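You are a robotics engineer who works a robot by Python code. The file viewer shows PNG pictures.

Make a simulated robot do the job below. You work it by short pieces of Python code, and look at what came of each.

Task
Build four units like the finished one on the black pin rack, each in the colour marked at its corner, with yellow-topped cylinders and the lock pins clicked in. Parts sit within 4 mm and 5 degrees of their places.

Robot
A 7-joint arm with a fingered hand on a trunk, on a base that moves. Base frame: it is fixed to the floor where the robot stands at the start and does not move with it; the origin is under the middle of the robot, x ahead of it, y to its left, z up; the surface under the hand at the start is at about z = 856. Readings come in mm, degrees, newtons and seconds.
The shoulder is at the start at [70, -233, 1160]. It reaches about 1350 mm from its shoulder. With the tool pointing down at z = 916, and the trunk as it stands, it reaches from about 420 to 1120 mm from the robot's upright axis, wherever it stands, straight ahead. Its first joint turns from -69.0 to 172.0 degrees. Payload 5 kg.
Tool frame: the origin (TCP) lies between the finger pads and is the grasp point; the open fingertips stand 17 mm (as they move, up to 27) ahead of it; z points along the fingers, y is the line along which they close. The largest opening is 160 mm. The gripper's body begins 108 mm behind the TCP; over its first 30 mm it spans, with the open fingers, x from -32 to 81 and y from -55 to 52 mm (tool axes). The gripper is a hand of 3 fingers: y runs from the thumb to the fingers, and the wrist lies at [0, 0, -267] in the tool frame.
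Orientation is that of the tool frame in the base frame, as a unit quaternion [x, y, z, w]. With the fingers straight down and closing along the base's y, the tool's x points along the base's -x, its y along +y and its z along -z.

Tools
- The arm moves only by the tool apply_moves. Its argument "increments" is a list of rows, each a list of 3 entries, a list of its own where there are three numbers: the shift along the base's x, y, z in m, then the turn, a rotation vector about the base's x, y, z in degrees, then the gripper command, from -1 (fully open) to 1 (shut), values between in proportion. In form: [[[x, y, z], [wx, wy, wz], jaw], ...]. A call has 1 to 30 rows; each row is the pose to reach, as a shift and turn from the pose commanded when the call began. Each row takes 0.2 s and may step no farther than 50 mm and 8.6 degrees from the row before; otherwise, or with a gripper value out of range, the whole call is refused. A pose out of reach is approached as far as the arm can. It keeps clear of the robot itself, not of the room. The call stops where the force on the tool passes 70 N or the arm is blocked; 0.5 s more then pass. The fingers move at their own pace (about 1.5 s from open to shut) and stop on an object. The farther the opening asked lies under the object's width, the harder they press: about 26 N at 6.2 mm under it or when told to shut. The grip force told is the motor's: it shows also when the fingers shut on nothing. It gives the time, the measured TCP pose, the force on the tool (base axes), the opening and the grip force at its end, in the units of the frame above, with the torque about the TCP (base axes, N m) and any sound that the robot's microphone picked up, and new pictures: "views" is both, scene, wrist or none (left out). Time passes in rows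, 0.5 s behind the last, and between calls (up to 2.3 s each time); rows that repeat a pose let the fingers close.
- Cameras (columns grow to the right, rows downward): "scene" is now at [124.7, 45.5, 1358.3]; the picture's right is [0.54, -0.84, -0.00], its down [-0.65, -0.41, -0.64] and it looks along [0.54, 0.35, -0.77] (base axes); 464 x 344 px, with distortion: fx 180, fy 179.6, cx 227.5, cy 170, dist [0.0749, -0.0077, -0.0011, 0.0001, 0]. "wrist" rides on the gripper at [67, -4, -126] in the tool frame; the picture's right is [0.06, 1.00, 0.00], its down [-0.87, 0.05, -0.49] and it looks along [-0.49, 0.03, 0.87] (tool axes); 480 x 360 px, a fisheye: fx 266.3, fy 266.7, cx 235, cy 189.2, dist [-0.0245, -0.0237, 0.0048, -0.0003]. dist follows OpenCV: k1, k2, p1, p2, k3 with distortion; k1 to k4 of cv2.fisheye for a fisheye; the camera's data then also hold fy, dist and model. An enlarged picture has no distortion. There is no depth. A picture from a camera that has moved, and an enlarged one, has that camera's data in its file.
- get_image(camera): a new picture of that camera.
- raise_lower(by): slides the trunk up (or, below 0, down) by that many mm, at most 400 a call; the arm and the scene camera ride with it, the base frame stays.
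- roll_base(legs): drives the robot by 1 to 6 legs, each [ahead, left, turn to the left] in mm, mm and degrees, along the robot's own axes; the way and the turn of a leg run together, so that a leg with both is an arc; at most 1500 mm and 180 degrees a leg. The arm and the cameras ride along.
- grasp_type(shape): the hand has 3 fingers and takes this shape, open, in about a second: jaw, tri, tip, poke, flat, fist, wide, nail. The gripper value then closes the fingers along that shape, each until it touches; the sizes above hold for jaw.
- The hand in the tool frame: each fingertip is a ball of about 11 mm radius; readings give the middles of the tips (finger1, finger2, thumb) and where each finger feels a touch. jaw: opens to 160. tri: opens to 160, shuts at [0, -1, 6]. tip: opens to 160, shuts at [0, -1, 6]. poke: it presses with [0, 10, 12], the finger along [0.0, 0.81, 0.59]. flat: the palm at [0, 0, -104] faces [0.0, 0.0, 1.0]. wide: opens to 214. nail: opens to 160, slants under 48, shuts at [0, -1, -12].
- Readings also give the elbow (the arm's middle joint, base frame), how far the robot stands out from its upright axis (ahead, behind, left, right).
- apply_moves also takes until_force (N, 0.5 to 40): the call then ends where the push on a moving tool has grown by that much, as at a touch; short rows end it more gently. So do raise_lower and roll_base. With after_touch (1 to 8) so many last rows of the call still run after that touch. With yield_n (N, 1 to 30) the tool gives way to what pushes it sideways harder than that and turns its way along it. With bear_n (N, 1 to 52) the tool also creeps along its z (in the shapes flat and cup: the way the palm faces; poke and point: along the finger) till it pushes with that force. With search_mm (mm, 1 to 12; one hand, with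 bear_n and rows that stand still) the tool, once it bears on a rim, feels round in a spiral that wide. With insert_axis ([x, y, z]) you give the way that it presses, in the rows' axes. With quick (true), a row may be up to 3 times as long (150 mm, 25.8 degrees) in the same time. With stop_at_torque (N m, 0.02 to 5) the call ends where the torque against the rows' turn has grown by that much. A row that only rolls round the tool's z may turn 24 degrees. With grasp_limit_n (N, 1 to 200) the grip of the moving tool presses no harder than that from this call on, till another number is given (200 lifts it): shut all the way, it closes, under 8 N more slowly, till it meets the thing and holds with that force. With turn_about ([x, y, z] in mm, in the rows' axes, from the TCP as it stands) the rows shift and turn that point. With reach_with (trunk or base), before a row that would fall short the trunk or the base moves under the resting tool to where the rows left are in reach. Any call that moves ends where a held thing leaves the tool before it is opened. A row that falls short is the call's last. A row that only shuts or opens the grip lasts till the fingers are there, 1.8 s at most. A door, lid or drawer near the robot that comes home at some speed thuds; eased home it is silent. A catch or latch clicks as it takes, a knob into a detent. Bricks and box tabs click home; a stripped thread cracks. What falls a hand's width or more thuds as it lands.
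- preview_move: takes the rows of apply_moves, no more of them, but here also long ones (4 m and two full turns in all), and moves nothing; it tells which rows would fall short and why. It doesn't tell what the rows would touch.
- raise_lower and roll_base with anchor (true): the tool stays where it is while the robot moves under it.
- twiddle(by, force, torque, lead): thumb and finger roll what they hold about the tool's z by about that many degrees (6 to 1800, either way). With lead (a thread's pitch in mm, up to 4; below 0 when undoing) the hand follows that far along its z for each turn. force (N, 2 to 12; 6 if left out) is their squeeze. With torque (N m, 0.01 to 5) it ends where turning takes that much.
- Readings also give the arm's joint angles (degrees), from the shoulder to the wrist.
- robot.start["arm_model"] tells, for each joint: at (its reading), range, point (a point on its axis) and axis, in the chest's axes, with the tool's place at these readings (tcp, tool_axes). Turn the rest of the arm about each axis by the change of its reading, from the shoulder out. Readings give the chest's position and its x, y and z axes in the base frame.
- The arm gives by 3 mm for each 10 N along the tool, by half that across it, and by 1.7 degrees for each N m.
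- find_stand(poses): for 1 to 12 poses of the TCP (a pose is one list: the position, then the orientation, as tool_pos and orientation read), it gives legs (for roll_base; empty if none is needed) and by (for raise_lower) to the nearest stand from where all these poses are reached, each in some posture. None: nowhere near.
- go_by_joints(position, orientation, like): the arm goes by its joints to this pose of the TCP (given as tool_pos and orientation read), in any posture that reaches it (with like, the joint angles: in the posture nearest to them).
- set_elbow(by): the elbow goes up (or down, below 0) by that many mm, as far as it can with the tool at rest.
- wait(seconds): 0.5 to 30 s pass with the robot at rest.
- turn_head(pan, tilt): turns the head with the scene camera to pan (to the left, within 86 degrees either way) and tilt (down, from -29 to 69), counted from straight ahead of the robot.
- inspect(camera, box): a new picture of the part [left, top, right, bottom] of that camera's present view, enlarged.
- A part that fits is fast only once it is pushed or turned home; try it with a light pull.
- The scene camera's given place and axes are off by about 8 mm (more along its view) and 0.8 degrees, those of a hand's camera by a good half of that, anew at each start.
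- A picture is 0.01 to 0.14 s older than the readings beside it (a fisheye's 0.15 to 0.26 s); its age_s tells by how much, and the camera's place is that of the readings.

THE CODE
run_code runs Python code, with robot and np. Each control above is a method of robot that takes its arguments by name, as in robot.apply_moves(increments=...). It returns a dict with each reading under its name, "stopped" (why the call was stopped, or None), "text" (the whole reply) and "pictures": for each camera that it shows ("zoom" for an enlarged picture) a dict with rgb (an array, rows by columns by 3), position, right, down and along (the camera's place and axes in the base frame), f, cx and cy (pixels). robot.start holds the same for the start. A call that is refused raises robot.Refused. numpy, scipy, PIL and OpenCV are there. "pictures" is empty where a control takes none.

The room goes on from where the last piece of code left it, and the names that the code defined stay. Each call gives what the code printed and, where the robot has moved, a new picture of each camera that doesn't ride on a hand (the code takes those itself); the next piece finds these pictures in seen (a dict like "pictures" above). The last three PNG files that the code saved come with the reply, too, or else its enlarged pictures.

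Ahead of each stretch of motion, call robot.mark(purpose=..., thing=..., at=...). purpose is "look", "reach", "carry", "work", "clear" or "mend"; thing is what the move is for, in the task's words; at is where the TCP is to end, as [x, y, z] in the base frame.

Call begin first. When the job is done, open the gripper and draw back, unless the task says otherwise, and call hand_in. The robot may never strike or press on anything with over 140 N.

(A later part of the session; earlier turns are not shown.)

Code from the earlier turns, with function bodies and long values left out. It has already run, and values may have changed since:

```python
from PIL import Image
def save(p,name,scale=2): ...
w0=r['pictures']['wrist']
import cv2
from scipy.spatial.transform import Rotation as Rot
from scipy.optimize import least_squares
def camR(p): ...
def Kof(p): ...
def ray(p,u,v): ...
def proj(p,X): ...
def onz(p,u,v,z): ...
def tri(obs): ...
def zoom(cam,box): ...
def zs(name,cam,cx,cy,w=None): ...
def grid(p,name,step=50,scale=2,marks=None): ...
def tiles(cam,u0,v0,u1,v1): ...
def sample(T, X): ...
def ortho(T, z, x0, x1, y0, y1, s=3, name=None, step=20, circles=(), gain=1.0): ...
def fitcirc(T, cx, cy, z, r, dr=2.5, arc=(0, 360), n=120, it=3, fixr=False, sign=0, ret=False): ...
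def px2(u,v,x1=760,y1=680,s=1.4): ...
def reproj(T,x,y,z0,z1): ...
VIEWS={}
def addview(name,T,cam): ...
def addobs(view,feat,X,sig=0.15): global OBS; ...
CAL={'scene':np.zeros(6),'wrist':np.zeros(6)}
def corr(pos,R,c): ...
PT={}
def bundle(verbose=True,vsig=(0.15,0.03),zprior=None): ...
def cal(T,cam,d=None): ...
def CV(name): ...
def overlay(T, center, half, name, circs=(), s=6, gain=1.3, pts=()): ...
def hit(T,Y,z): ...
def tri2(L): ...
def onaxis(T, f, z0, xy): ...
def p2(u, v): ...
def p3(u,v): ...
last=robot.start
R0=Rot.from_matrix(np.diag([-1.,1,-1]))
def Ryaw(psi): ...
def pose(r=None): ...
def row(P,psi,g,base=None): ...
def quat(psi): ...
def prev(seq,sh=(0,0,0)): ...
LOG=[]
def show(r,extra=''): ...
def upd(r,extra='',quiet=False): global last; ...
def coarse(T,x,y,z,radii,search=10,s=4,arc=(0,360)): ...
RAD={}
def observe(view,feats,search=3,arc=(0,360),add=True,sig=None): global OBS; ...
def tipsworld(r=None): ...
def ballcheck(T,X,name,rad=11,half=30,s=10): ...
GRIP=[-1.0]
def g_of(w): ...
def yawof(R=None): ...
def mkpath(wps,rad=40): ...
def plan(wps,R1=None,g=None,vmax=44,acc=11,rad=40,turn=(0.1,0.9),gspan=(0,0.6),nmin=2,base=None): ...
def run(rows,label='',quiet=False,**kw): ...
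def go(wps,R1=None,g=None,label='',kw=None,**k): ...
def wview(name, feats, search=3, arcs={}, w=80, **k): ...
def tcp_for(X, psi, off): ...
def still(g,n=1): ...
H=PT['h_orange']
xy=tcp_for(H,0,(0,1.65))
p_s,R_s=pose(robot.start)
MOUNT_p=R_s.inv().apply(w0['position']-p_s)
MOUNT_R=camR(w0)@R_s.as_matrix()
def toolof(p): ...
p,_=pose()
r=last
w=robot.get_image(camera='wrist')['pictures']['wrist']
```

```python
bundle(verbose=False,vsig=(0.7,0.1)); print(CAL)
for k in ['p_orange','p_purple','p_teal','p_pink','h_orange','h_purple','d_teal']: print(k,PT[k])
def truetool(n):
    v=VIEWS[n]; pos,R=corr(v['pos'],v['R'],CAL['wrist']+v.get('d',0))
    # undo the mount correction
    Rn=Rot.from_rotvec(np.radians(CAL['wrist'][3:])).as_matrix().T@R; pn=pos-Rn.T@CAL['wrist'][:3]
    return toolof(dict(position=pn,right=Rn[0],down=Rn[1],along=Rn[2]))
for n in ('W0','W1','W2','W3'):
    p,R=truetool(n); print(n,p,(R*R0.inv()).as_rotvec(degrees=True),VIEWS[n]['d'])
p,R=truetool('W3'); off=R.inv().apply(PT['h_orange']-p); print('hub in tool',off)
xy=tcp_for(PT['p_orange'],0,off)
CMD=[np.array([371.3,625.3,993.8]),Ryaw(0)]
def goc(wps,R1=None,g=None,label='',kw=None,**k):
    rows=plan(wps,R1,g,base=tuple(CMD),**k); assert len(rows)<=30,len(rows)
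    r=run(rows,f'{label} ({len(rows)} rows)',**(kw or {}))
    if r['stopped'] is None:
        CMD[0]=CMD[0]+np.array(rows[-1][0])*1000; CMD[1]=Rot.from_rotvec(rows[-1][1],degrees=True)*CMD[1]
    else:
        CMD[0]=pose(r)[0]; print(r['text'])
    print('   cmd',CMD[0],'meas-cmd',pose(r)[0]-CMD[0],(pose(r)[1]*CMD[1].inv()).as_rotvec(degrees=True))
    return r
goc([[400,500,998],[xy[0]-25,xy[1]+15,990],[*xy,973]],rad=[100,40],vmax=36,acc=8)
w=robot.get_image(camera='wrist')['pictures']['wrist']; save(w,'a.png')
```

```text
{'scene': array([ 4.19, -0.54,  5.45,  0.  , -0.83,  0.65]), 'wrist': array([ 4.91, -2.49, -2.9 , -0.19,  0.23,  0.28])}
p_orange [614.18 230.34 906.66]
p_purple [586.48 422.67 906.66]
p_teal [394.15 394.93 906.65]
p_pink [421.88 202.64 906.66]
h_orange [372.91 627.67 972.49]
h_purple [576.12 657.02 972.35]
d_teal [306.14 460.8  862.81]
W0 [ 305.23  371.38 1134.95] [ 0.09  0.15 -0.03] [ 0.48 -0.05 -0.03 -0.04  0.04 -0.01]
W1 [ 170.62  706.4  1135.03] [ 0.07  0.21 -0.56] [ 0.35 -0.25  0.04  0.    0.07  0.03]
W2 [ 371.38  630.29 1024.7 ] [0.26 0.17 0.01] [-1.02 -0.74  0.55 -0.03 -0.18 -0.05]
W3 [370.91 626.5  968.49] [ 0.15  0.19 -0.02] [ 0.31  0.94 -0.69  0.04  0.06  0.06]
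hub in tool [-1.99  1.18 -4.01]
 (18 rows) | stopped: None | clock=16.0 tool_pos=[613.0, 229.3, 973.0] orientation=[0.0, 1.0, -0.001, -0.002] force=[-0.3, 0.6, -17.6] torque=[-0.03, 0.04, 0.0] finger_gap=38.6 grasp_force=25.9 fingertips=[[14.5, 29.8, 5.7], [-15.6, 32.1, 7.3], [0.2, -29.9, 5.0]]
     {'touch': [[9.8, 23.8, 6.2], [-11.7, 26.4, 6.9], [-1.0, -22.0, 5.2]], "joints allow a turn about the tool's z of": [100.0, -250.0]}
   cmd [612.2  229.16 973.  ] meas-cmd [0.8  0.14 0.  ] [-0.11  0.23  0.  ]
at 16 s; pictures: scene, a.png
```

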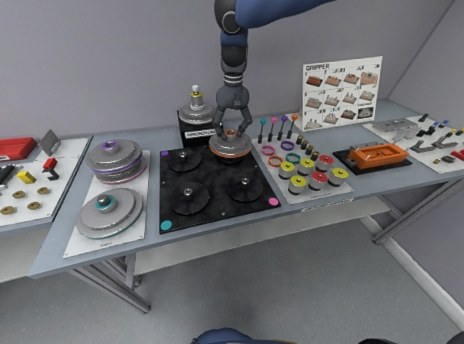

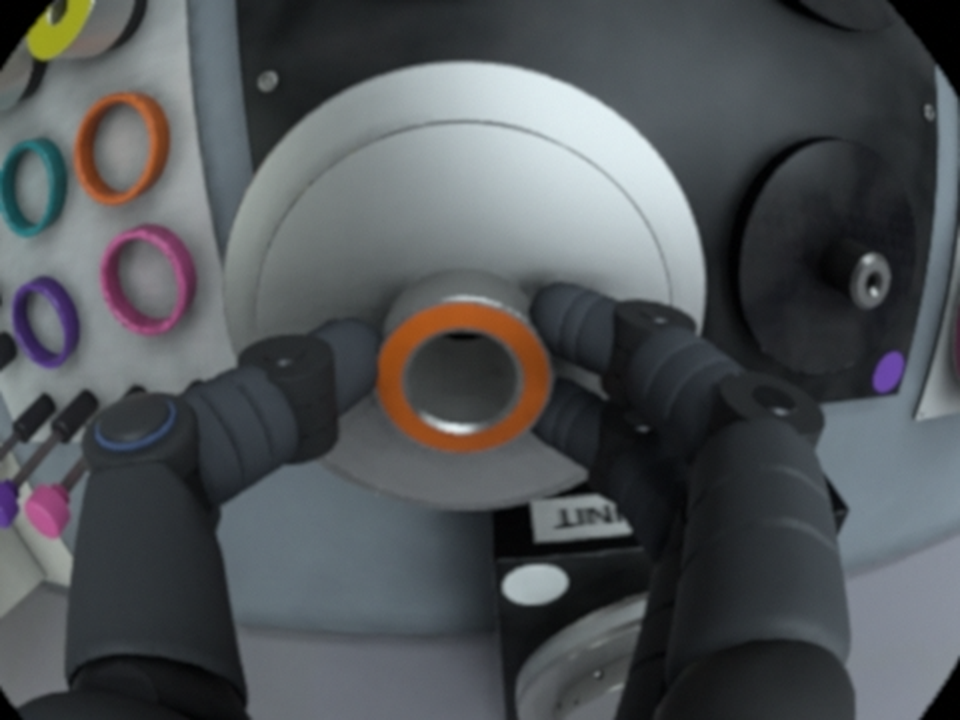

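```python
def circ3d(T,X,r,search=3,arc=(0,360),dr=1.0):
    # horizontal circle of known radius: its 3D centre
    X=np.array(X,float)
    if search: X[:2]=coarse(T,X[0],X[1],X[2],[r],search,arc=arc)
    for i in range(2):
        f=fitcirc(T,X[0],X[1],X[2],r,dr=dr,arc=arc); c=T[0]['position']; X=c+(np.array([f[0],f[1],X[2]])-c)*r/f[2]
    return X,f[3]
T3=CV('W3'); H=PT['h_orange']
print('W3 radii',fitcirc(T3,H[0],H[1],H[2],23.5,dr=1),fitcirc(T3,H[0],H[1],H[2],16.5,dr=1))
T2=CV('W2'); print('W2 radii',fitcirc(T2,H[0],H[1],H[2],23.5,dr=1),fitcirc(T2,H[0],H[1],H[2],16.5,dr=1))
T1=CV('W1'); print('W1 radii',fitcirc(T1,H[0],H[1],H[2],23.5,dr=1),fitcirc(T1,H[0],H[1],H[2],16.5,dr=1))
o=wview('W4',['p_purple','d_purple','sc_right','sc_left'],4)
bundle(verbose=False,vsig=(0.7,0.1)); print(CAL)
p,R=truetool('W4'); print(p,(R*R0.inv()).as_rotvec(degrees=True),VIEWS['W4']['d'])
VIEWS['W4']['T']+= [zoom('wrist',[180,135,285,240]),zoom('wrist',[100,20,365,285])]
T=CV('W4'); Xh=p+R.apply(off)
print(fitcirc(T,*Xh,23.4,dr=1.5),fitcirc(T,*Xh,16.6,dr=1.5),Xh,'pin',PT['p_orange'])
ortho(T,Xh[2]-23,Xh[0]-110,Xh[0]+90,Xh[1]-100,Xh[1]+100,4.5,'a.png',20)
```

```text
W3 radii [372.93 627.6   23.57   0.  ] [372.86 627.63  16.84   0.03]
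W2 radii [372.99 627.43  23.64   0.01] [372.93 627.44  16.88   0.02]
W1 radii [372.86 627.7   23.55   0.01] [372.88 627.64  16.69   0.1 ]
W4 p_purple off [-0.37  2.98] r [6.67, 12.0] rms [0.08, 0.08] [-0.01 -0.01]
W4 d_purple off [0.12 3.69] r [15.28] rms [0.01] 
W4 sc_right off [-0.59  0.18] r [4.54] rms [0.09] 
W4 sc_left off [-1.65  2.94] r [4.79] rms [0.11] 
{'scene': array([ 4.01, -0.93,  5.94,  0.  , -0.83,  0.66]), 'wrist': array([ 4.58, -2.37, -2.57, -0.19,  0.27,  0.28])}
[613.26 229.21 972.47] [-0.    0.21  0.02] [-0.06 -0.4   1.05 -0.03  0.07 -0.01]
[614.34 230.3   23.44   0.25] [614.57 229.81  16.41   0.09] [615.26 230.39 976.47] pin [613.82 230.52 907.32]
at 16 s; pictures: a.png
```

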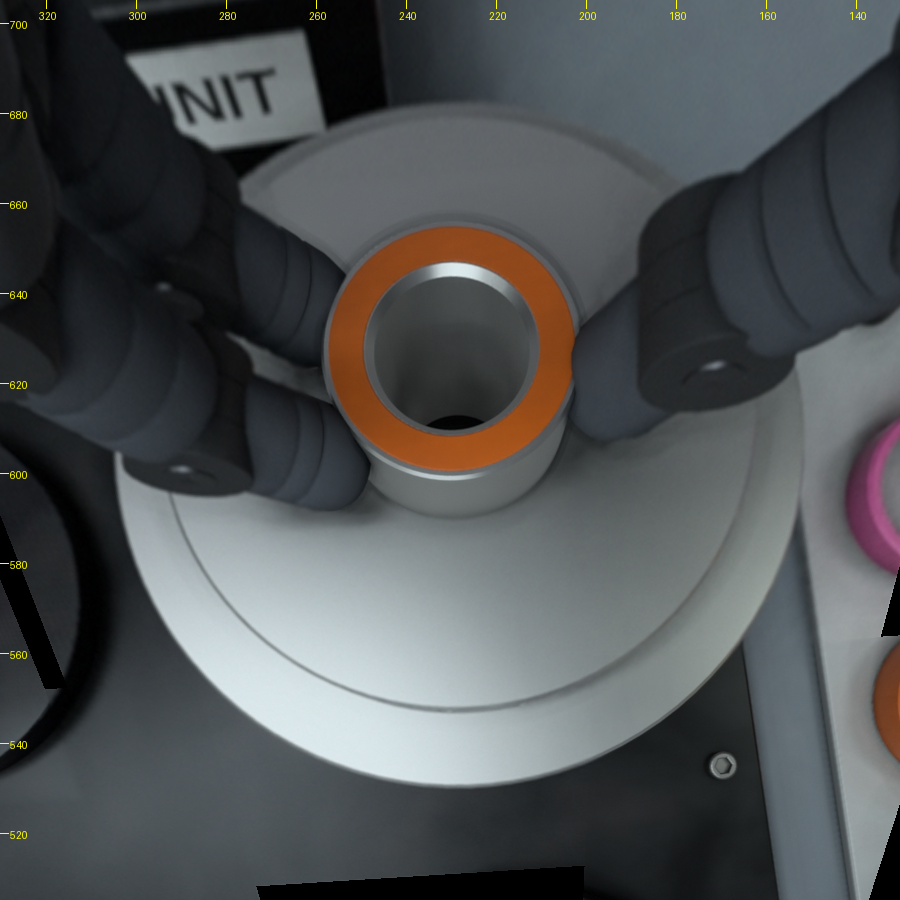

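```python
def hubfit(T,X,search=3):
    X=np.array(X,float)
    if search: X[:2]=coarse(T,X[0],X[1],X[2],[16.84,23.57],search)
    a,e1=circ3d(T,X,23.57,0,dr=0.7); b=fitcirc(T,a[0],a[1],a[2],16.84,dr=0.7)
    print('   hub',a,e1,'inner',b)
    return a
Xh=hubfit(T[-2:-1],Xh)
S=CV('S1'); P=PT['p_teal']
for z in (871,873,875): print(z,fitcirc(S,P[0],P[1],z,67,dr=3,arc=(-60,60)))
def descend(dxy,dz,until,fast=5.0,slow=1.5,slow_from=5,over=6,label='down',pre=2,**kw):
    # dz: expected depth of the touch; sideways correction in the first rows
    zs=[];z=0
    while z<dz+over-1e-6:
        st=fast if z+fast<=dz-slow_from+fast/2 else slow
        z+=st; zs.append(z)
    g=GRIP[0]
    rows=[[[float(dxy[0]*min(1,(i+1)/pre)/1000),float(dxy[1]*min(1,(i+1)/pre)/1000),-z/1000],[0,0,0],g] for i,z in enumerate(zs)]
    assert len(rows)<=30
    r=run(rows,label,until_force=until,**kw)
    if r['stopped'] is None: CMD[0]=CMD[0]+np.array(rows[-1][0])*1000
    else: CMD[0]=np.array([CMD[0][0]+dxy[0],CMD[0][1]+dxy[1],pose(r)[0][2]])
    return r
d=PT['p_orange'][:2]-Xh[:2]; dz=Xh[2]-57.6-873.5; print(d,dz)
r=descend(d,dz,14); print(r['text'])
w=robot.get_image(camera='wrist')['pictures']['wrist']; save(w,'a.png')
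```

```text
hub [614.72 230.31 975.8 ] 0.2527439764123063 inner [614.95 229.82  16.5    0.09]
871 [400.19 395.48  65.41   0.21]
873 [398.3  395.17  65.43   0.26]
875 [396.17 394.71  65.51   0.2 ]
[-0.9   0.21] 44.703221216266115
down | stopped: stopped in row 14: the force on the tool changed by as much as was asked; the commanded pose now lies on the row's line, as far along as the tool got | clock=19.3 tool_pos=[611.3, 230.2, 933.4] orientation=[-0.001, 1.0, 0.001, -0.001] force=[0.8, -0.6, -13.8] torque=[0.05, 0.0, -0.02] finger_gap=38.7 grasp_force=25.6 fingertips=[[14.5, 29.8, 5.7], [-15.6, 32.1, 7.3], [0.3, -31.3, 4.3]]
     {'touch': [[9.8, 23.1, 6.0], [-12.5, 25.0, 7.3], [-1.0, -22.7, 4.3]], "joints allow a turn about the tool's z of": [100.0, -250.0], 'stopped in row 14': "the force on the tool changed by as much as was asked; the commanded pose now lies on the row's line, as far along as the tool got"}
clock: 19.3
tool_pos: [611.3, 230.2, 933.4]
orientation: [-0.001, 1.0, 0.001, -0.001]
force: [0.8, -0.6, -13.8]
torque: [0.05, 0.0, -0.02]
finger_gap: 38.7
grasp_force: 25.6
shape: jaw
fingertips: [[14.5, 29.8, 5.7], [-15.6, 32.1, 7.3], [0.3, -31.3, 4.3]]
touch: [[9.8, 23.1, 6.0], [-12.5, 25.0, 7.3], [-1.0, -22.7, 4.3]]
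joint angles: [123.9, 24.9, -122.6, 105.7, -65.5, 24.6, 76.7]
elbow: [371.6, -108.2, 1434.8]
joints allow a turn about the tool's z of: [100.0, -250.0]
trunk travel left (down, up): [-550.0, 390.0]
robot x, y, heading: [-139.9, 335.8, -0.7]
stands out: [808.0, 280.0, 280.0, 538.0]
chest position: [-131.4, 333.8, 1159.0]
chest axes: [[0.9999, -0.0094, -0.0058], [0.0095, 1.0, 0.0032], [0.0057, -0.0033, 1.0]]
head pan, tilt: [-5.9, 44.0]
stopped in row 14: the force on the tool changed by as much as was asked; the commanded pose now lies on the row's line, as far along as the tool got
at 19 s; pictures: scene, a.png
```

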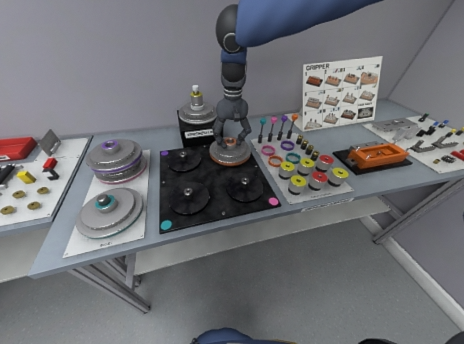

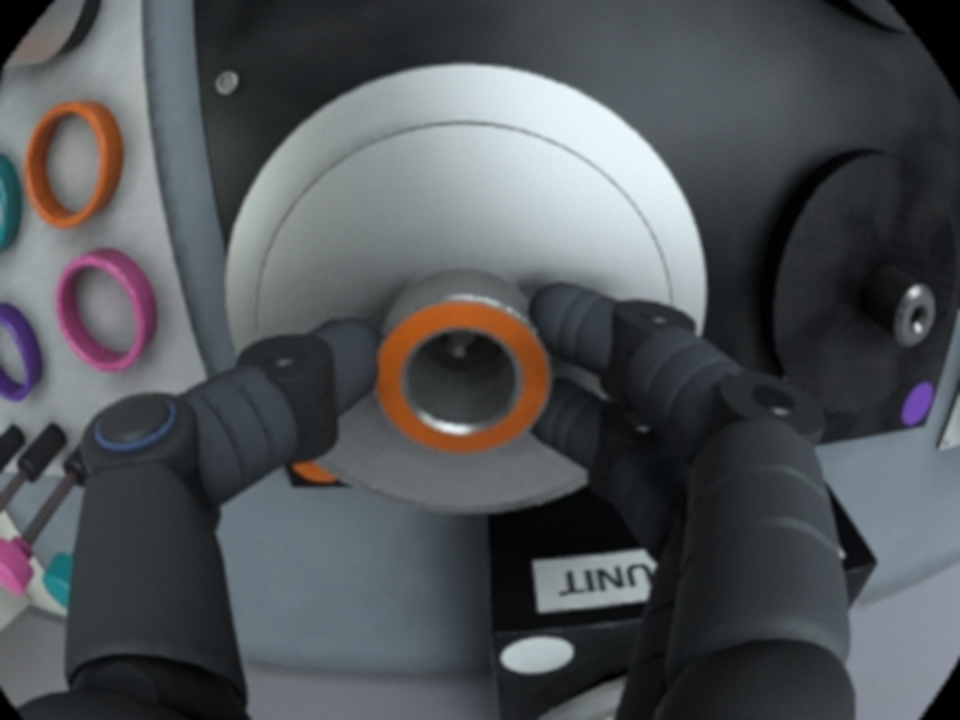

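```python
def release(w,n=1):
    return run(still(g_of(w),n),'open',quiet=True)
CMD[0]=np.array([611.5,229.6,933.4])
robot.mark(purpose='clear',thing='orange base',at=[611.5,229.6,990.0])
release(68)
H=PT['h_purple']; xy=tcp_for(H,0,(0,1.65))
robot.mark(purpose='reach',thing='purple base',at=[*map(float,xy),968.5])
goc([[CMD[0][0],CMD[0][1],1020],[*xy,1025],[*xy,968.5]],rad=[55,35],vmax=44,acc=10)
r=run(still(1.0),'shut')
w=robot.get_image(camera='wrist')['pictures']['wrist']; save(w,'a.png')
z=zoom('scene',[195,115,273,173]); save(z,'b.png')
```

```text
(17 rows) | stopped: None | clock=26.0 tool_pos=[574.7, 654.8, 967.9] orientation=[0.0, 1.0, 0.0, -0.001] force=[0.0, 0.1, -0.4] torque=[0.02, 0.01, 0.02] finger_gap=67.5 grasp_force=0.0 fingertips=[[14.9, 44.5, 7.6], [-15.1, 43.6, 5.5], [-0.4, -46.1, 5.0]]
     {'touch': [[12.1, 44.6, 18.9], None, None], "joints allow a turn about the tool's z of": [80.0, -100.0]}
   cmd [575.82 654.86 968.5 ] meas-cmd [-1.12 -0.06 -0.6 ] [0.   0.11 0.  ]
shut | stopped: None | clock=27.5 tool_pos=[574.6, 655.0, 967.6] orientation=[0.0, 1.0, 0.001, -0.001] force=[0.1, 0.3, 0.7] torque=[0.11, 0.0, -0.04] finger_gap=40.6 grasp_force=25.7 fingertips=[[15.9, 30.4, 6.5], [-15.0, 31.5, 6.6], [0.5, -30.6, 5.0]]
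     {'mean force': [-0.05, 0.57, 0.74], 'touch': [[11.9, 24.2, 7.4], [-11.3, 24.7, 7.6], [-0.3, -22.0, 4.1]], "joints allow a turn about the tool's z of": [80.0, -100.0]}
at 28 s; pictures: scene, a.png, b.png
```

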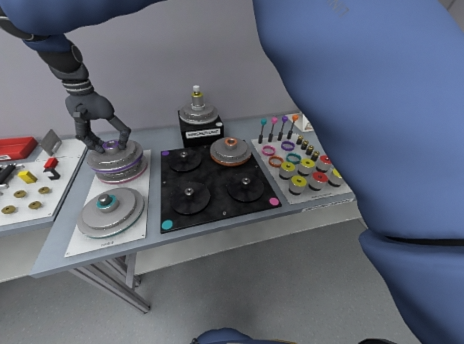

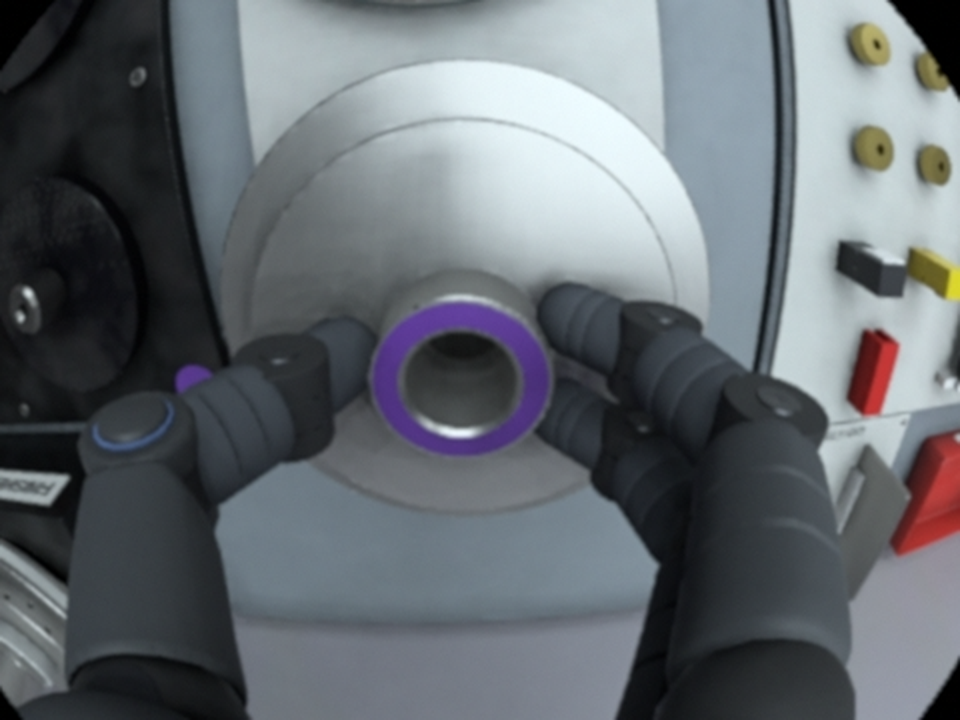

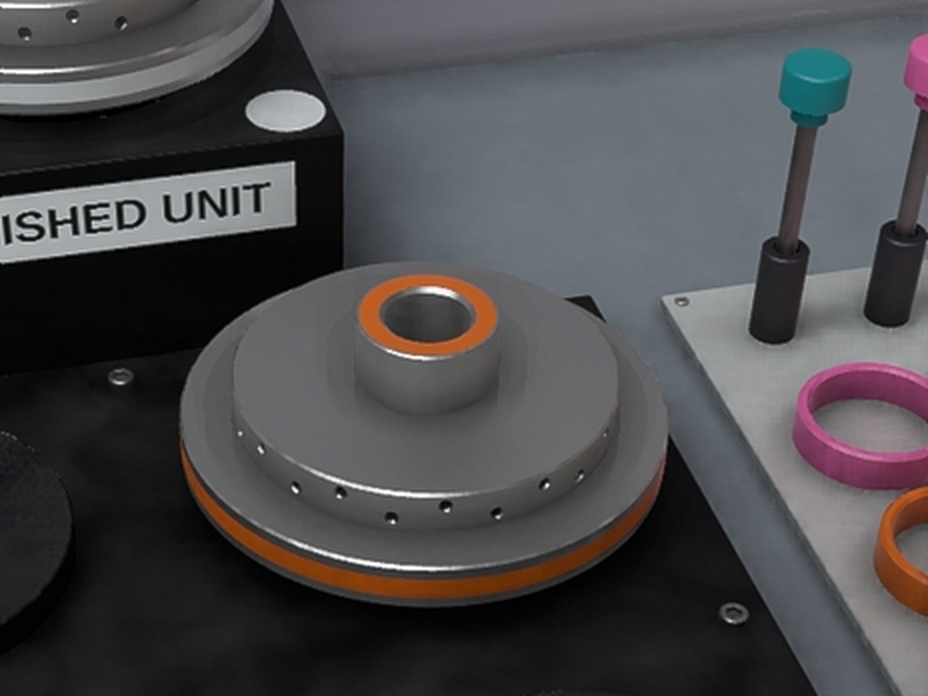

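```python
def wzoom(box):
    z=zoom('wrist',box); return cal([z],'wrist'),toolof(z)
def hubfit(T,X,search=3,pr=True):
    X=np.array(X,float)
    if search: X[:2]=coarse(T,X[0],X[1],X[2],[16.84,23.57],search)
    for i in range(2):
        a=fitcirc(T,X[0],X[1],X[2],23.45,dr=0.6,it=1); a=fitcirc(T,a[0],a[1],X[2],a[2],dr=0.5,it=1)
        c=T[0]['position']; X=c+(np.array([a[0],a[1],X[2]])-c)*23.57/a[2]
    b=fitcirc(T,X[0],X[1],X[2],16.84,dr=0.5,it=1)
    if pr: print('   hub',X,a[3],'inner',b)
    return X
def held_hub():
    T,(p,R)=wzoom([180,135,285,240]); X=hubfit(T,p+R.apply([-1.5,1.5,-4])); return R.inv().apply(X-p)
off=held_hub(); print('hub in tool',off)
P=PT['p_purple']; xy=tcp_for(P,0,off)
robot.mark(purpose='carry',thing='purple base',at=[*map(float,xy),932.0])
goc([[CMD[0][0],CMD[0][1],998],[xy[0]-3,xy[1]+10,992],[*xy,972]],rad=[22,30],vmax=34,acc=8)
w=robot.get_image(camera='wrist')['pictures']['wrist']; save(w,'a.png')
off=held_hub(); print('hub in tool',off)
```

```text
hub [575.07 654.84 971.8 ] 0.005043761058802332 inner [575.02 654.86  16.83   0.03]
hub in tool [-1.42  0.07 -5.29]
 (12 rows) | stopped: stopped in row 6: the held thing left the tool; the commanded pose is now the measured one | clock=29.1 tool_pos=[576.0, 612.8, 1004.8] orientation=[0.001, 1.0, 0.002, 0.002] force=[0.1, 0.6, -0.5] torque=[0.01, -0.04, 0.0] finger_gap=10.9 grasp_force=25.6 fingertips=[[14.8, 8.2, 2.1], [-14.7, 8.2, 1.5], [0.1, -4.0, -1.9]]
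     {"joints allow a turn about the tool's z of": [80.0, -150.0], 'stopped in row 6': 'the held thing left the tool; the commanded pose is now the measured one'}
clock: 29.1
tool_pos: [576.0, 612.8, 1004.8]
orientation: [0.001, 1.0, 0.002, 0.002]
force: [0.1, 0.6, -0.5]
torque: [0.01, -0.04, 0.0]
finger_gap: 10.9
grasp_force: 25.6
shape: jaw
fingertips: [[14.8, 8.2, 2.1], [-14.7, 8.2, 1.5], [0.1, -4.0, -1.9]]
joint angles: [123.3, -8.0, -110.4, 82.5, -68.8, 35.4, 90.8]
elbow: [398.8, 214.8, 1453.7]
joints allow a turn about the tool's z of: [80.0, -150.0]
trunk travel left (down, up): [-551.0, 389.0]
robot x, y, heading: [-139.9, 335.9, -0.8]
stands out: [763.0, 280.0, 348.0, 310.0]
chest position: [-133.4, 338.7, 1158.9]
chest axes: [[0.9999, -0.0099, -0.0044], [0.0099, 1.0, -0.001], [0.0044, 0.001, 1.0]]
head pan, tilt: [-5.9, 44.0]
stopped in row 6: the held thing left the tool; the commanded pose is now the measured one
   cmd [ 576.   612.8 1004.8] meas-cmd [0. 0. 0.] [ 0.23 -0.23 -0.11]
   hub [ 580.71  613.43 1006.33] 0.09379508553475802 inner [580.72 613.41  16.87   0.09]
hub in tool [-5.05  2.58 -2.63]
at 29 s; pictures: scene, a.png
```

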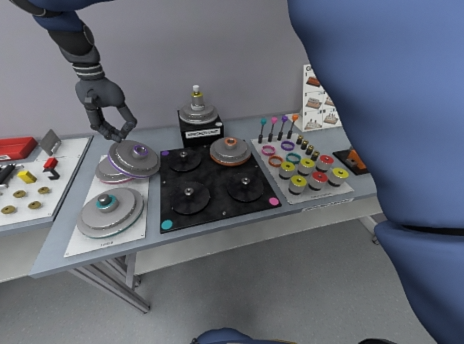

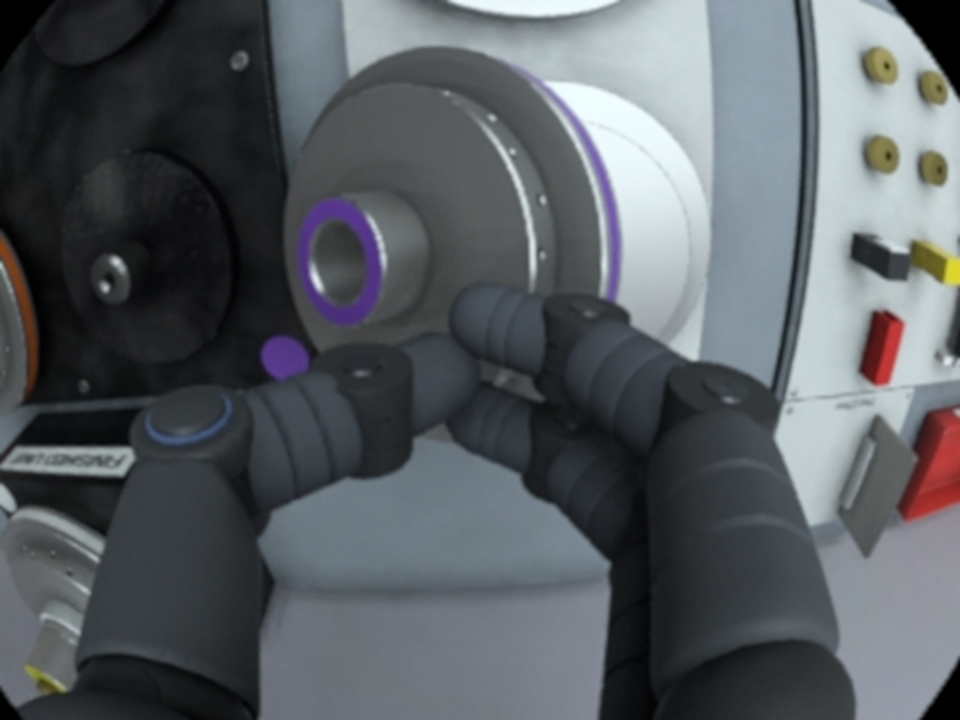

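```python
for l in LOG[-2:]: print(l['text'][-300:])
z=zoom('scene',[90,125,190,200]); save(z,'a.png')
z=zoom('wrist',[130,15,365,250]); save(z,'b.png')
```

```text
: [80.0, -100.0]
trunk travel left (down, up): [-550.0, 390.0]
robot x, y, heading: [-139.9, 335.8, -0.7]
stands out: [764.0, 280.0, 403.0, 316.0]
chest position: [-132.1, 337.4, 1159.7]
chest axes: [[0.9999, -0.0095, -0.0047], [0.0095, 1.0, 0.0], [0.0047, -0.0001, 1.0]]
head pan, tilt: [-5.9, 44.0]
 335.9, -0.8]
stands out: [763.0, 280.0, 348.0, 310.0]
chest position: [-133.4, 338.7, 1158.9]
chest axes: [[0.9999, -0.0099, -0.0044], [0.0099, 1.0, -0.001], [0.0044, 0.001, 1.0]]
head pan, tilt: [-5.9, 44.0]
stopped in row 6: the held thing left the tool; the commanded pose is now the measured one
at 29 s; pictures: a.png, b.png
```

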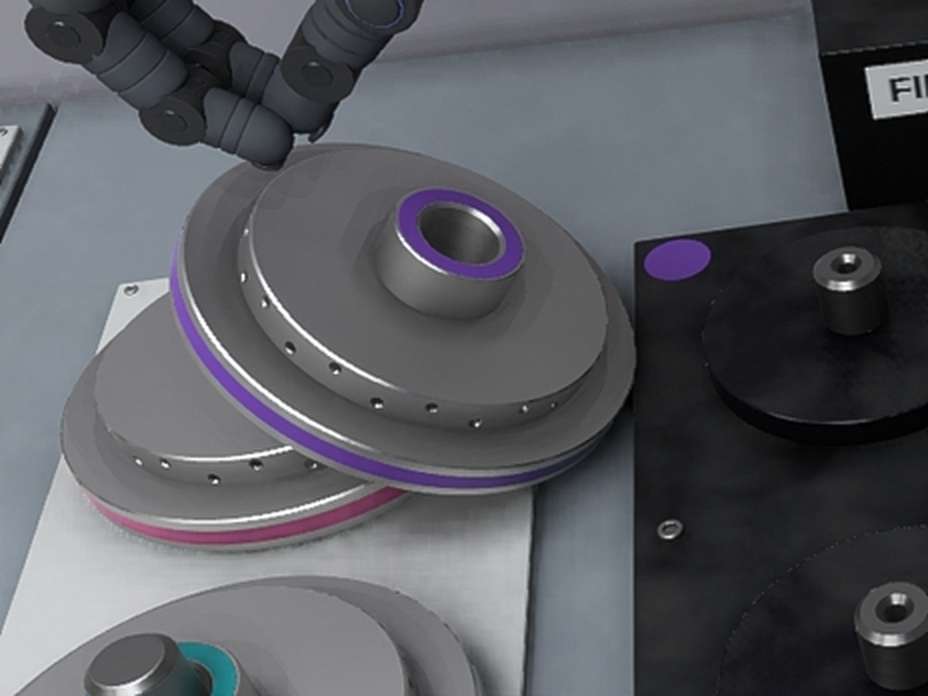

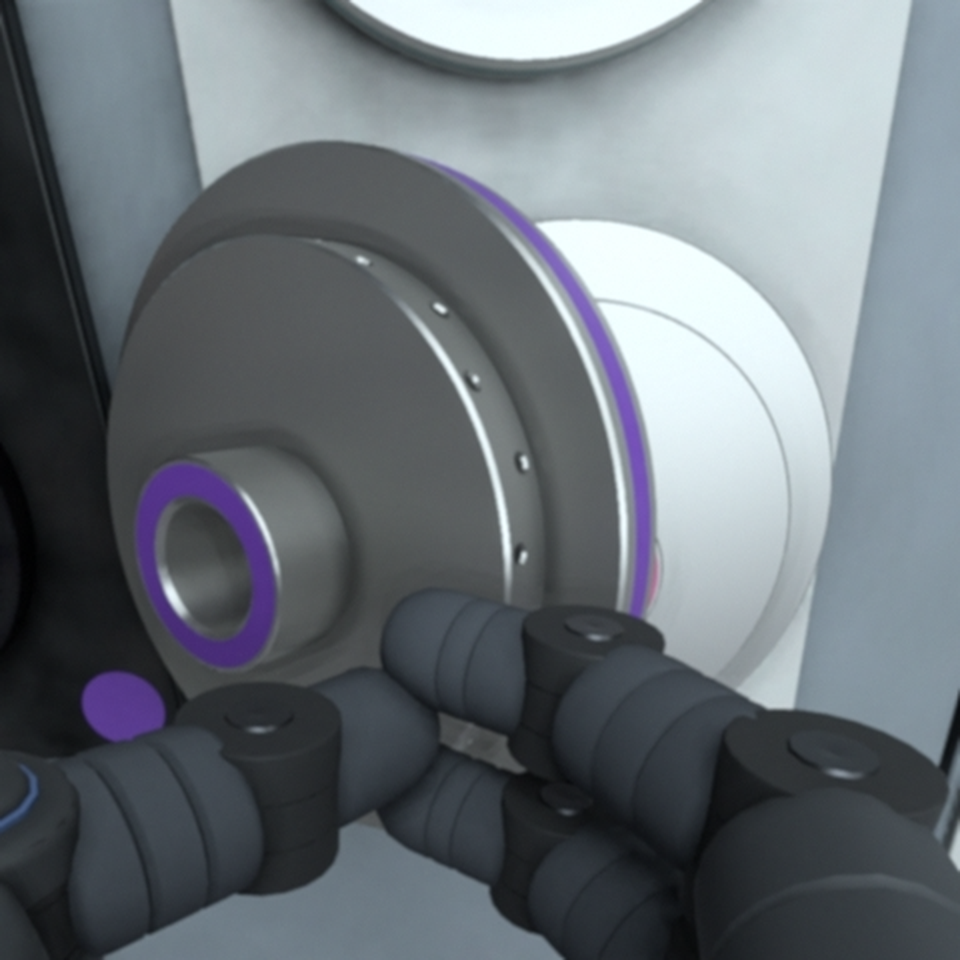

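```python
TS2=tiles('scene',75,128,260,250); addview('S2',TS2,'scene')
observe('S2',['d_teal','d_purple','p_teal','p_purple','p_pink','sc_left','sc_near','b_nr'],3)
o=wview('W5',['p_purple','d_purple','sc_left','sc_far'],4)
VIEWS['W5']['T']+=tiles('wrist',135,15,360,200)
bundle(verbose=False,vsig=(0.7,0.1)); print(CAL,VIEWS['S2']['d'],VIEWS['W5']['d'])
S=CV('S2');W=CV('W5')
_,fA=overlay(S,[575,600,910],(130,100),'a.png',s=4)
_,fB=overlay(W,[575,600,910],(130,110),'b.png',s=4)
_,fC=overlay(S,[372,628,915],(50,45),'c.png',s=8,circs=[(372.6,627.9,914.8,23.57)])
```

```text
S2 d_teal off [-0.39  0.1 ] r [15.03] rms [0.01] 
S2 d_purple off [-0.44  0.03] r [15.04] rms [0.01] 
S2 p_teal off [-0.36  0.1 ] r [6.6, 11.83] rms [0.08, 0.09] [0.   0.01]
S2 p_purple off [-0.4   0.06] r [6.59, 11.79] rms [0.09, 0.1] [-0.01 -0.05]
S2 p_pink off [-0.3  0.1] r [6.56, 11.91] rms [0.1, 0.1] [-0.02 -0.23]
S2 sc_left off [-0.31  0.11] r [4.79] rms [0.11] 
S2 sc_near off [-0.33  0.11] r [4.64] rms [0.09] 
S2 b_nr off [-0.37  0.3 ] r [2.93] rms [0.07] 
W5 p_purple off [-0.64 -1.26] r [6.58, 11.82] rms [0.09, 0.09] [ 0.02 -0.  ]
W5 d_purple off [-0.99 -1.22] r [14.98] rms [0.01] 
W5 sc_left off [-0.71 -1.66] r [4.62] rms [0.02] 
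W5 sc_far off [-1.16 -0.59] r [4.88] rms [0.1] 
{'scene': array([ 3.66, -0.93,  6.42,  0.  , -0.85,  0.63]), 'wrist': array([ 4.95, -2.22, -2.22, -0.17,  0.29,  0.25])} [ 0.1  -0.06  0.15 -0.01  0.01 -0.  ] [ 0.83  0.27 -0.01  0.1  -0.01 -0.03]
at 29 s; pictures: a.png, b.png, c.png
```

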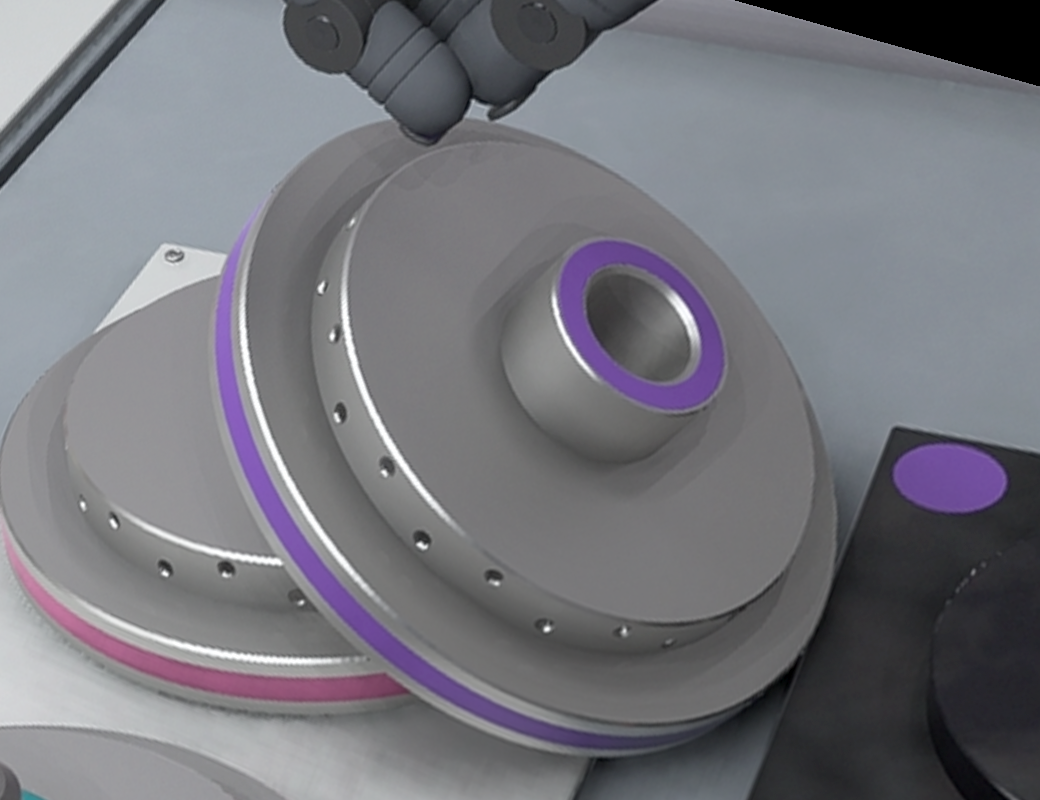

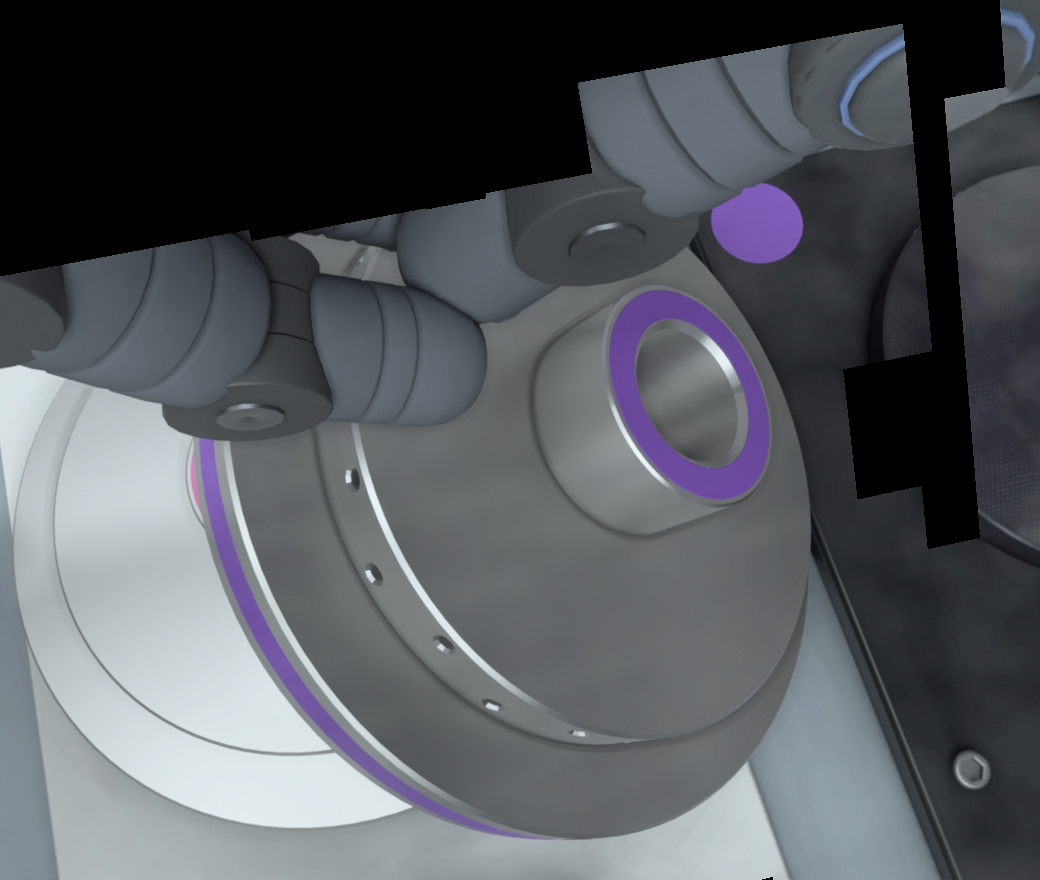

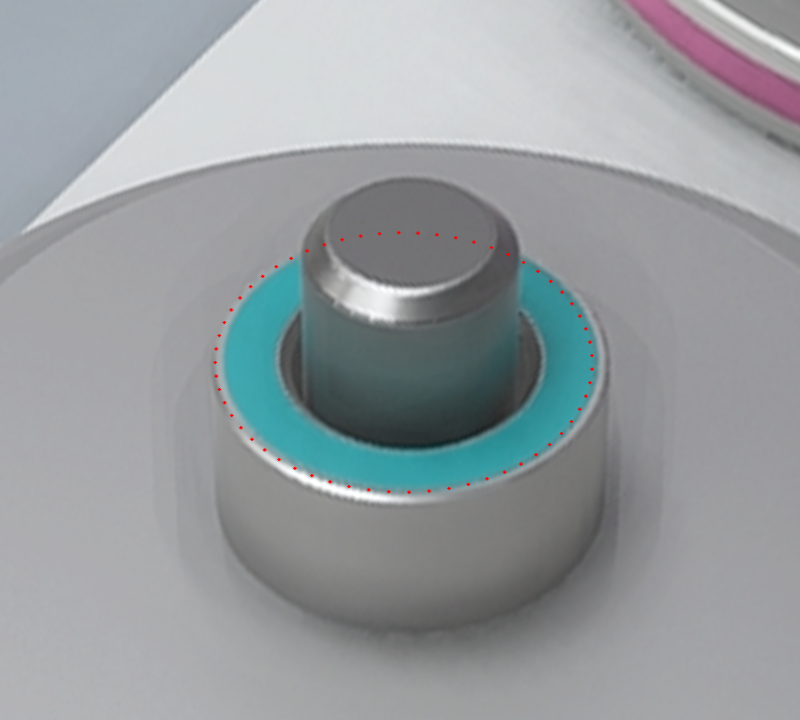

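```python
def frame(n):
    n=np.array(n,float)/np.linalg.norm(n); e1=np.array([1.,0,0])-n*n[0]; e1/=np.linalg.norm(e1); return e1,np.cross(n,e1),n
def edgepts(T,C,n,r,dr=1.5,arc=(0,360),N=90):
    e1,e2,n=frame(n); a=np.radians(np.linspace(arc[0],arc[1],N,endpoint=False)); rs=r+np.arange(-dr,dr+1e-6,0.1)
    U=np.cos(a)[:,None]*e1+np.sin(a)[:,None]*e2
    X=C+U[:,None,:]*rs[None,:,None]
    im=cv2.GaussianBlur(sample(T,X).astype(np.float32),(0,0),sigmaX=1.5,sigmaY=0.5)
    G=np.linalg.norm(np.gradient(im,axis=1),axis=2); G[:,:1]=0;G[:,-1:]=0
    j=G.argmax(1); w=G.max(1); ok=(w>0.3*np.median(w))&(j>1)&(j<len(rs)-2)
    return X[np.arange(N),j][ok]
def fitpose(C,n,spec,iters=(2.5,1.5,0.8,0.6)):
    # spec: list of (T, h along the axis, r, arc, r free?)
    C=np.array(C,float);n=np.array(n,float)/np.linalg.norm(n); rr=[s[2] for s in spec]
    for dr in iters:
        E=[edgepts(s[0],C+s[1]*n,n,rr[i],dr,s[3]) for i,s in enumerate(spec)]
        e1,e2,_=frame(n)
        def f(q):
            nn=n+q[3]*e1+q[4]*e2; nn/=np.linalg.norm(nn); out=[]
            for i,(s,P) in enumerate(zip(spec,E)):
                c=s[0][0]['position']; Ci=q[:3]+s[1]*nn; d=P-c; t=((Ci-c)@nn)/(d@nn)
                out.append(np.linalg.norm(c+d*t[:,None]-Ci,axis=1)-q[5+i])
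            out.append([(q[5+i]-s[2])*(0.2 if s[4] else 10) for i,s in enumerate(spec)])
            return np.concatenate(out)
        q=least_squares(f,np.r_[C,0,0,rr],loss='cauchy',f_scale=0.15)
        C=q.x[:3]; n=n+q.x[3]*e1+q.x[4]*e2; n/=np.linalg.norm(n); rr=list(q.x[5:])
    return C,n,np.array(rr),np.median(np.abs(q.fun))
def overlay3(T,center,half,name,C,n,prof,s=4):
    e1,e2,n=frame(n); pts=[]
    im,_=overlay(T,center,half,None,s=s)
    c=T[0]['position']; center=np.array(center,float); a=center-c; a/=np.linalg.norm(a); r=np.cross(a,[0,0,1.]); r/=np.linalg.norm(r); dn=np.cross(a,r); D=(center-c)@a
    hw,hh=half
    for h,rad in prof:
        t=np.radians(np.arange(0,360,5 if rad>30 else 10)); Y=C+h*n+rad*(np.cos(t)[:,None]*e1+np.sin(t)[:,None]*e2)-c; k=D/(Y@a)
        for u,v in zip((Y@r*k+hw)*s-.5,(Y@dn*k+hh)*s-.5): cv2.circle(im,(int(u*16),int(v*16)),16,(255,0,0),-1,cv2.LINE_AA,4)
    Image.fromarray(im).save(name)
C0,e=tri2([(S,fA(642,324)),(W,fB(691,394))]); print(C0,e)
C,n,rr,e=fitpose(C0,[-0.05,-0.52,0.85],[(S,0,23.57,(0,360),False),(W,0,23.57,(0,360),False),(S,0,16.8,(0,360),True),(W,0,16.84,(0,360),True)])
print(C,n,rr,e,np.degrees(np.arccos(n[2])))
prof=[(0,23.57),(-23.5,24.7),(-23.5,67),(-40,85),(-57.6,85)]
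overlay3(S,[575,600,910],(130,100),'a.png',C,n,prof); overlay3(W,[575,600,910],(130,110),'b.png',C,n,prof)
print('post top',fitcirc(S,372.6,627.2,935,10.5,dr=2), hit(S,fC(411,232),935))
```

```text
[568.04 564.38 947.86] [0.24, 0.24]
[568.23 563.98 948.05] [-0.   -0.59  0.8 ] [23.42 23.56 16.58 16.74] 0.09590639914923038 36.446291522690686
post top [373.81 627.83  10.6    0.07] [374.15 627.98 935.  ]
at 29 s; pictures: a.png, b.png
```

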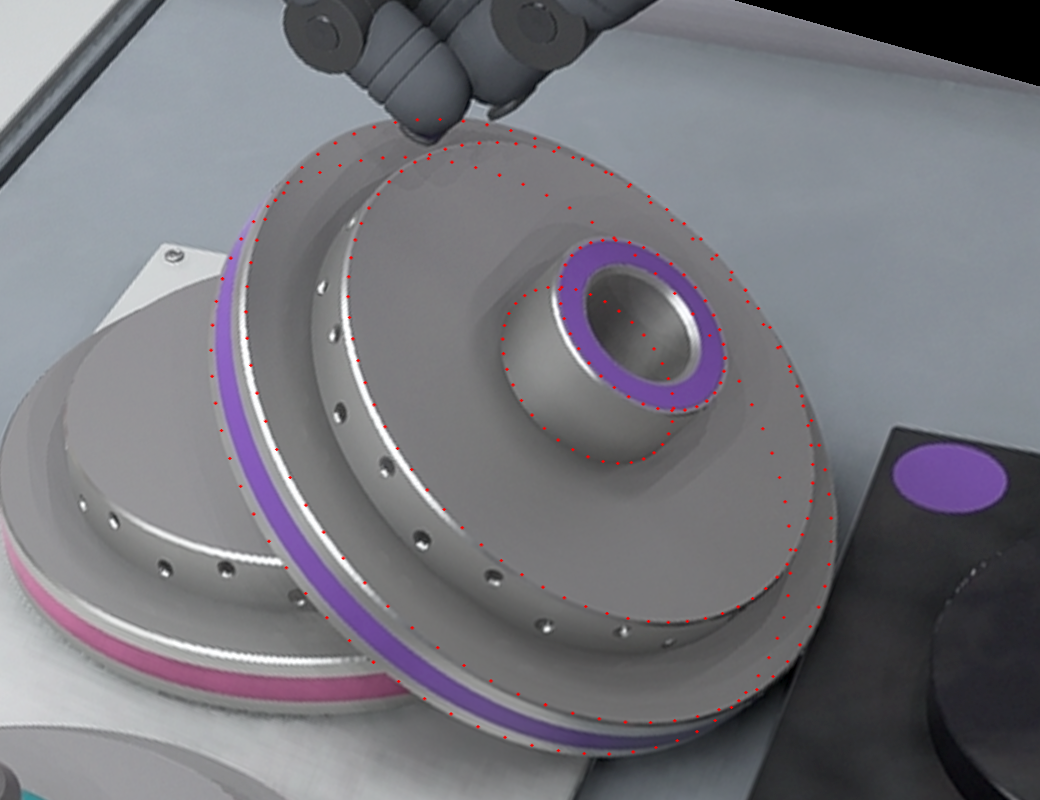

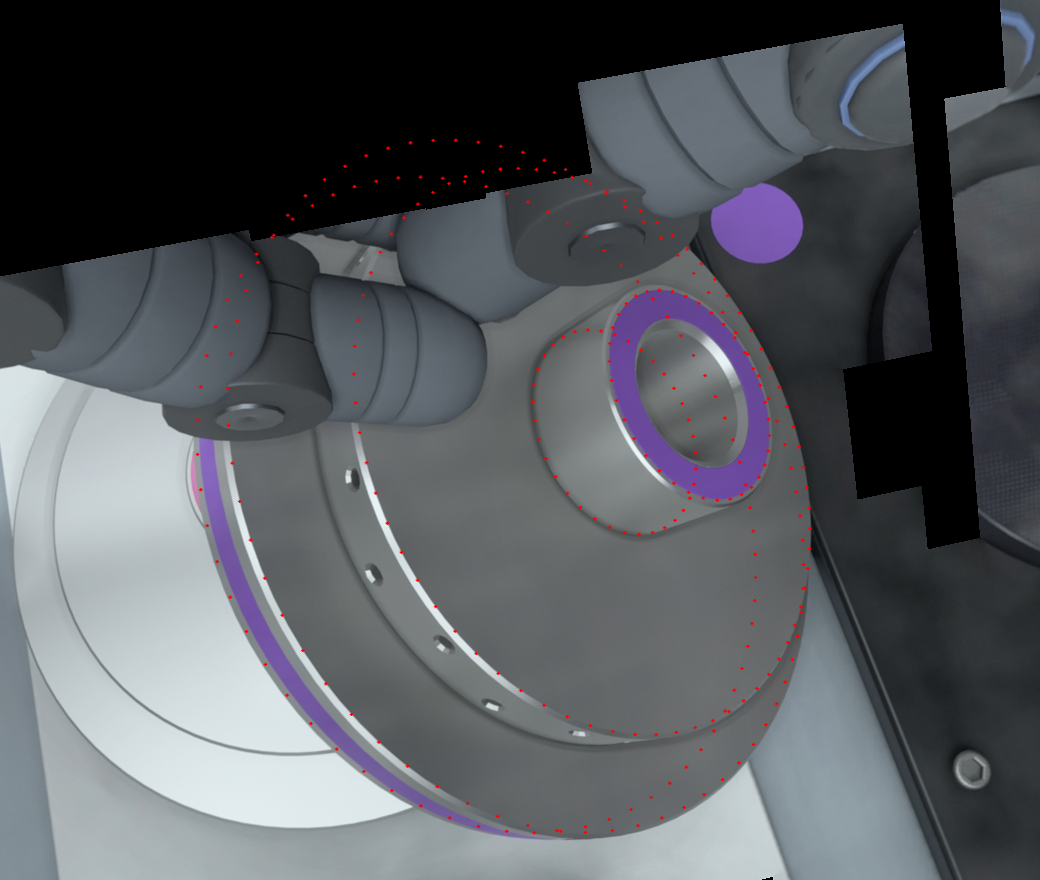

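```python
C,n,rr,e=fitpose(C,n,[(S,0,23.5,(0,360),False),(W,0,23.57,(0,360),False),(S,0,16.8,(0,360),True),(W,0,16.84,(0,360),True),(S,-23.5,67,(200,360),True),(W,-23.5,67,(170,260),True)],iters=(1.0,0.7))
print(C,n,rr,e,np.degrees(np.arccos(n[2])))
ax=np.cross([0,0,1.],n); ang=np.arccos(n[2]); Rt=Rot.from_rotvec(ax/np.linalg.norm(ax)*ang)
Rg=Rt*R0
G=C-Rg.apply([-1,0.3,-4.3]); PRE=G+45*n
print(G,PRE)
CMD[1]=pose()[1]
rows=plan([PRE],Rg,g_of(70),base=tuple(CMD),vmax=25,acc=8,turn=(0,1))
print(len(rows),robot.preview_move(increments=rows+[row(G,Rg,0,tuple(CMD))])['text'])
```

```text
[568.23 563.99 948.05] [-0.01 -0.59  0.8 ] [23.38 23.57 16.54 16.73 67.03 67.64] 0.09329094483484823 36.49854918281324
[567.25 566.31 944.41] [566.96 539.54 980.58]
10 every row is in reach
fingertips at the last pose, as now bent (base frame): [[553.0, 574.0, 946.0], [583.0, 574.0, 946.0], [568.0, 563.0, 942.0]]
at 29 s; pictures: scene
```

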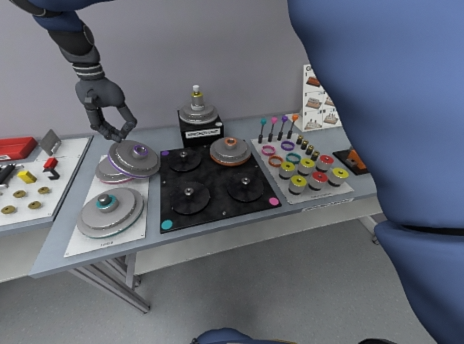

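```python
robot.mark(purpose='mend',thing='purple base',at=list(map(float,G)))
goc([PRE],Rg,g_of(70),vmax=25,acc=8,turn=(0,1))
w=robot.get_image(camera='wrist')['pictures']['wrist']; save(w,'a.png')
Tw,(p,R)=wzoom([120,40,350,270]); Tw2,_=wzoom([180,110,290,220])
C2,n2,rr,e=fitpose(C,n,[(Tw2,0,23.57,(0,360),False),(Tw2,0,16.8,(0,360),True),(Tw,-23.5,67.3,(120,240),False)],iters=(3,2,1.0,0.7))
print(C2,n2,rr,e,'in tool',R.inv().apply(C2-p),R.inv().apply(n2))
```

```text
(10 rows) | stopped: None | clock=32.6 tool_pos=[567.8, 540.0, 980.5] orientation=[-0.003, 0.95, 0.313, 0.003] force=[-0.2, 0.6, 0.0] torque=[0.02, 0.0, -0.01] finger_gap=70.2 grasp_force=0.0 fingertips=[[15.4, 44.2, 6.0], [-15.0, 44.9, 5.9], [-0.2, -47.6, 5.6]]
     {"joints allow a turn about the tool's z of": [80.0, -280.0]}
   cmd [566.96 539.54 980.58] meas-cmd [ 0.84  0.46 -0.08] [-0.03 -0.06  0.34]
[567.39 563.61 947.94] [-0.   -0.59  0.81] [23.31 16.57 67.3 ] 0.07524253792559499 in tool [-0.73 -0.09 39.96] [ 0.    0.01 -1.  ]
at 33 s; pictures: scene, a.png
```

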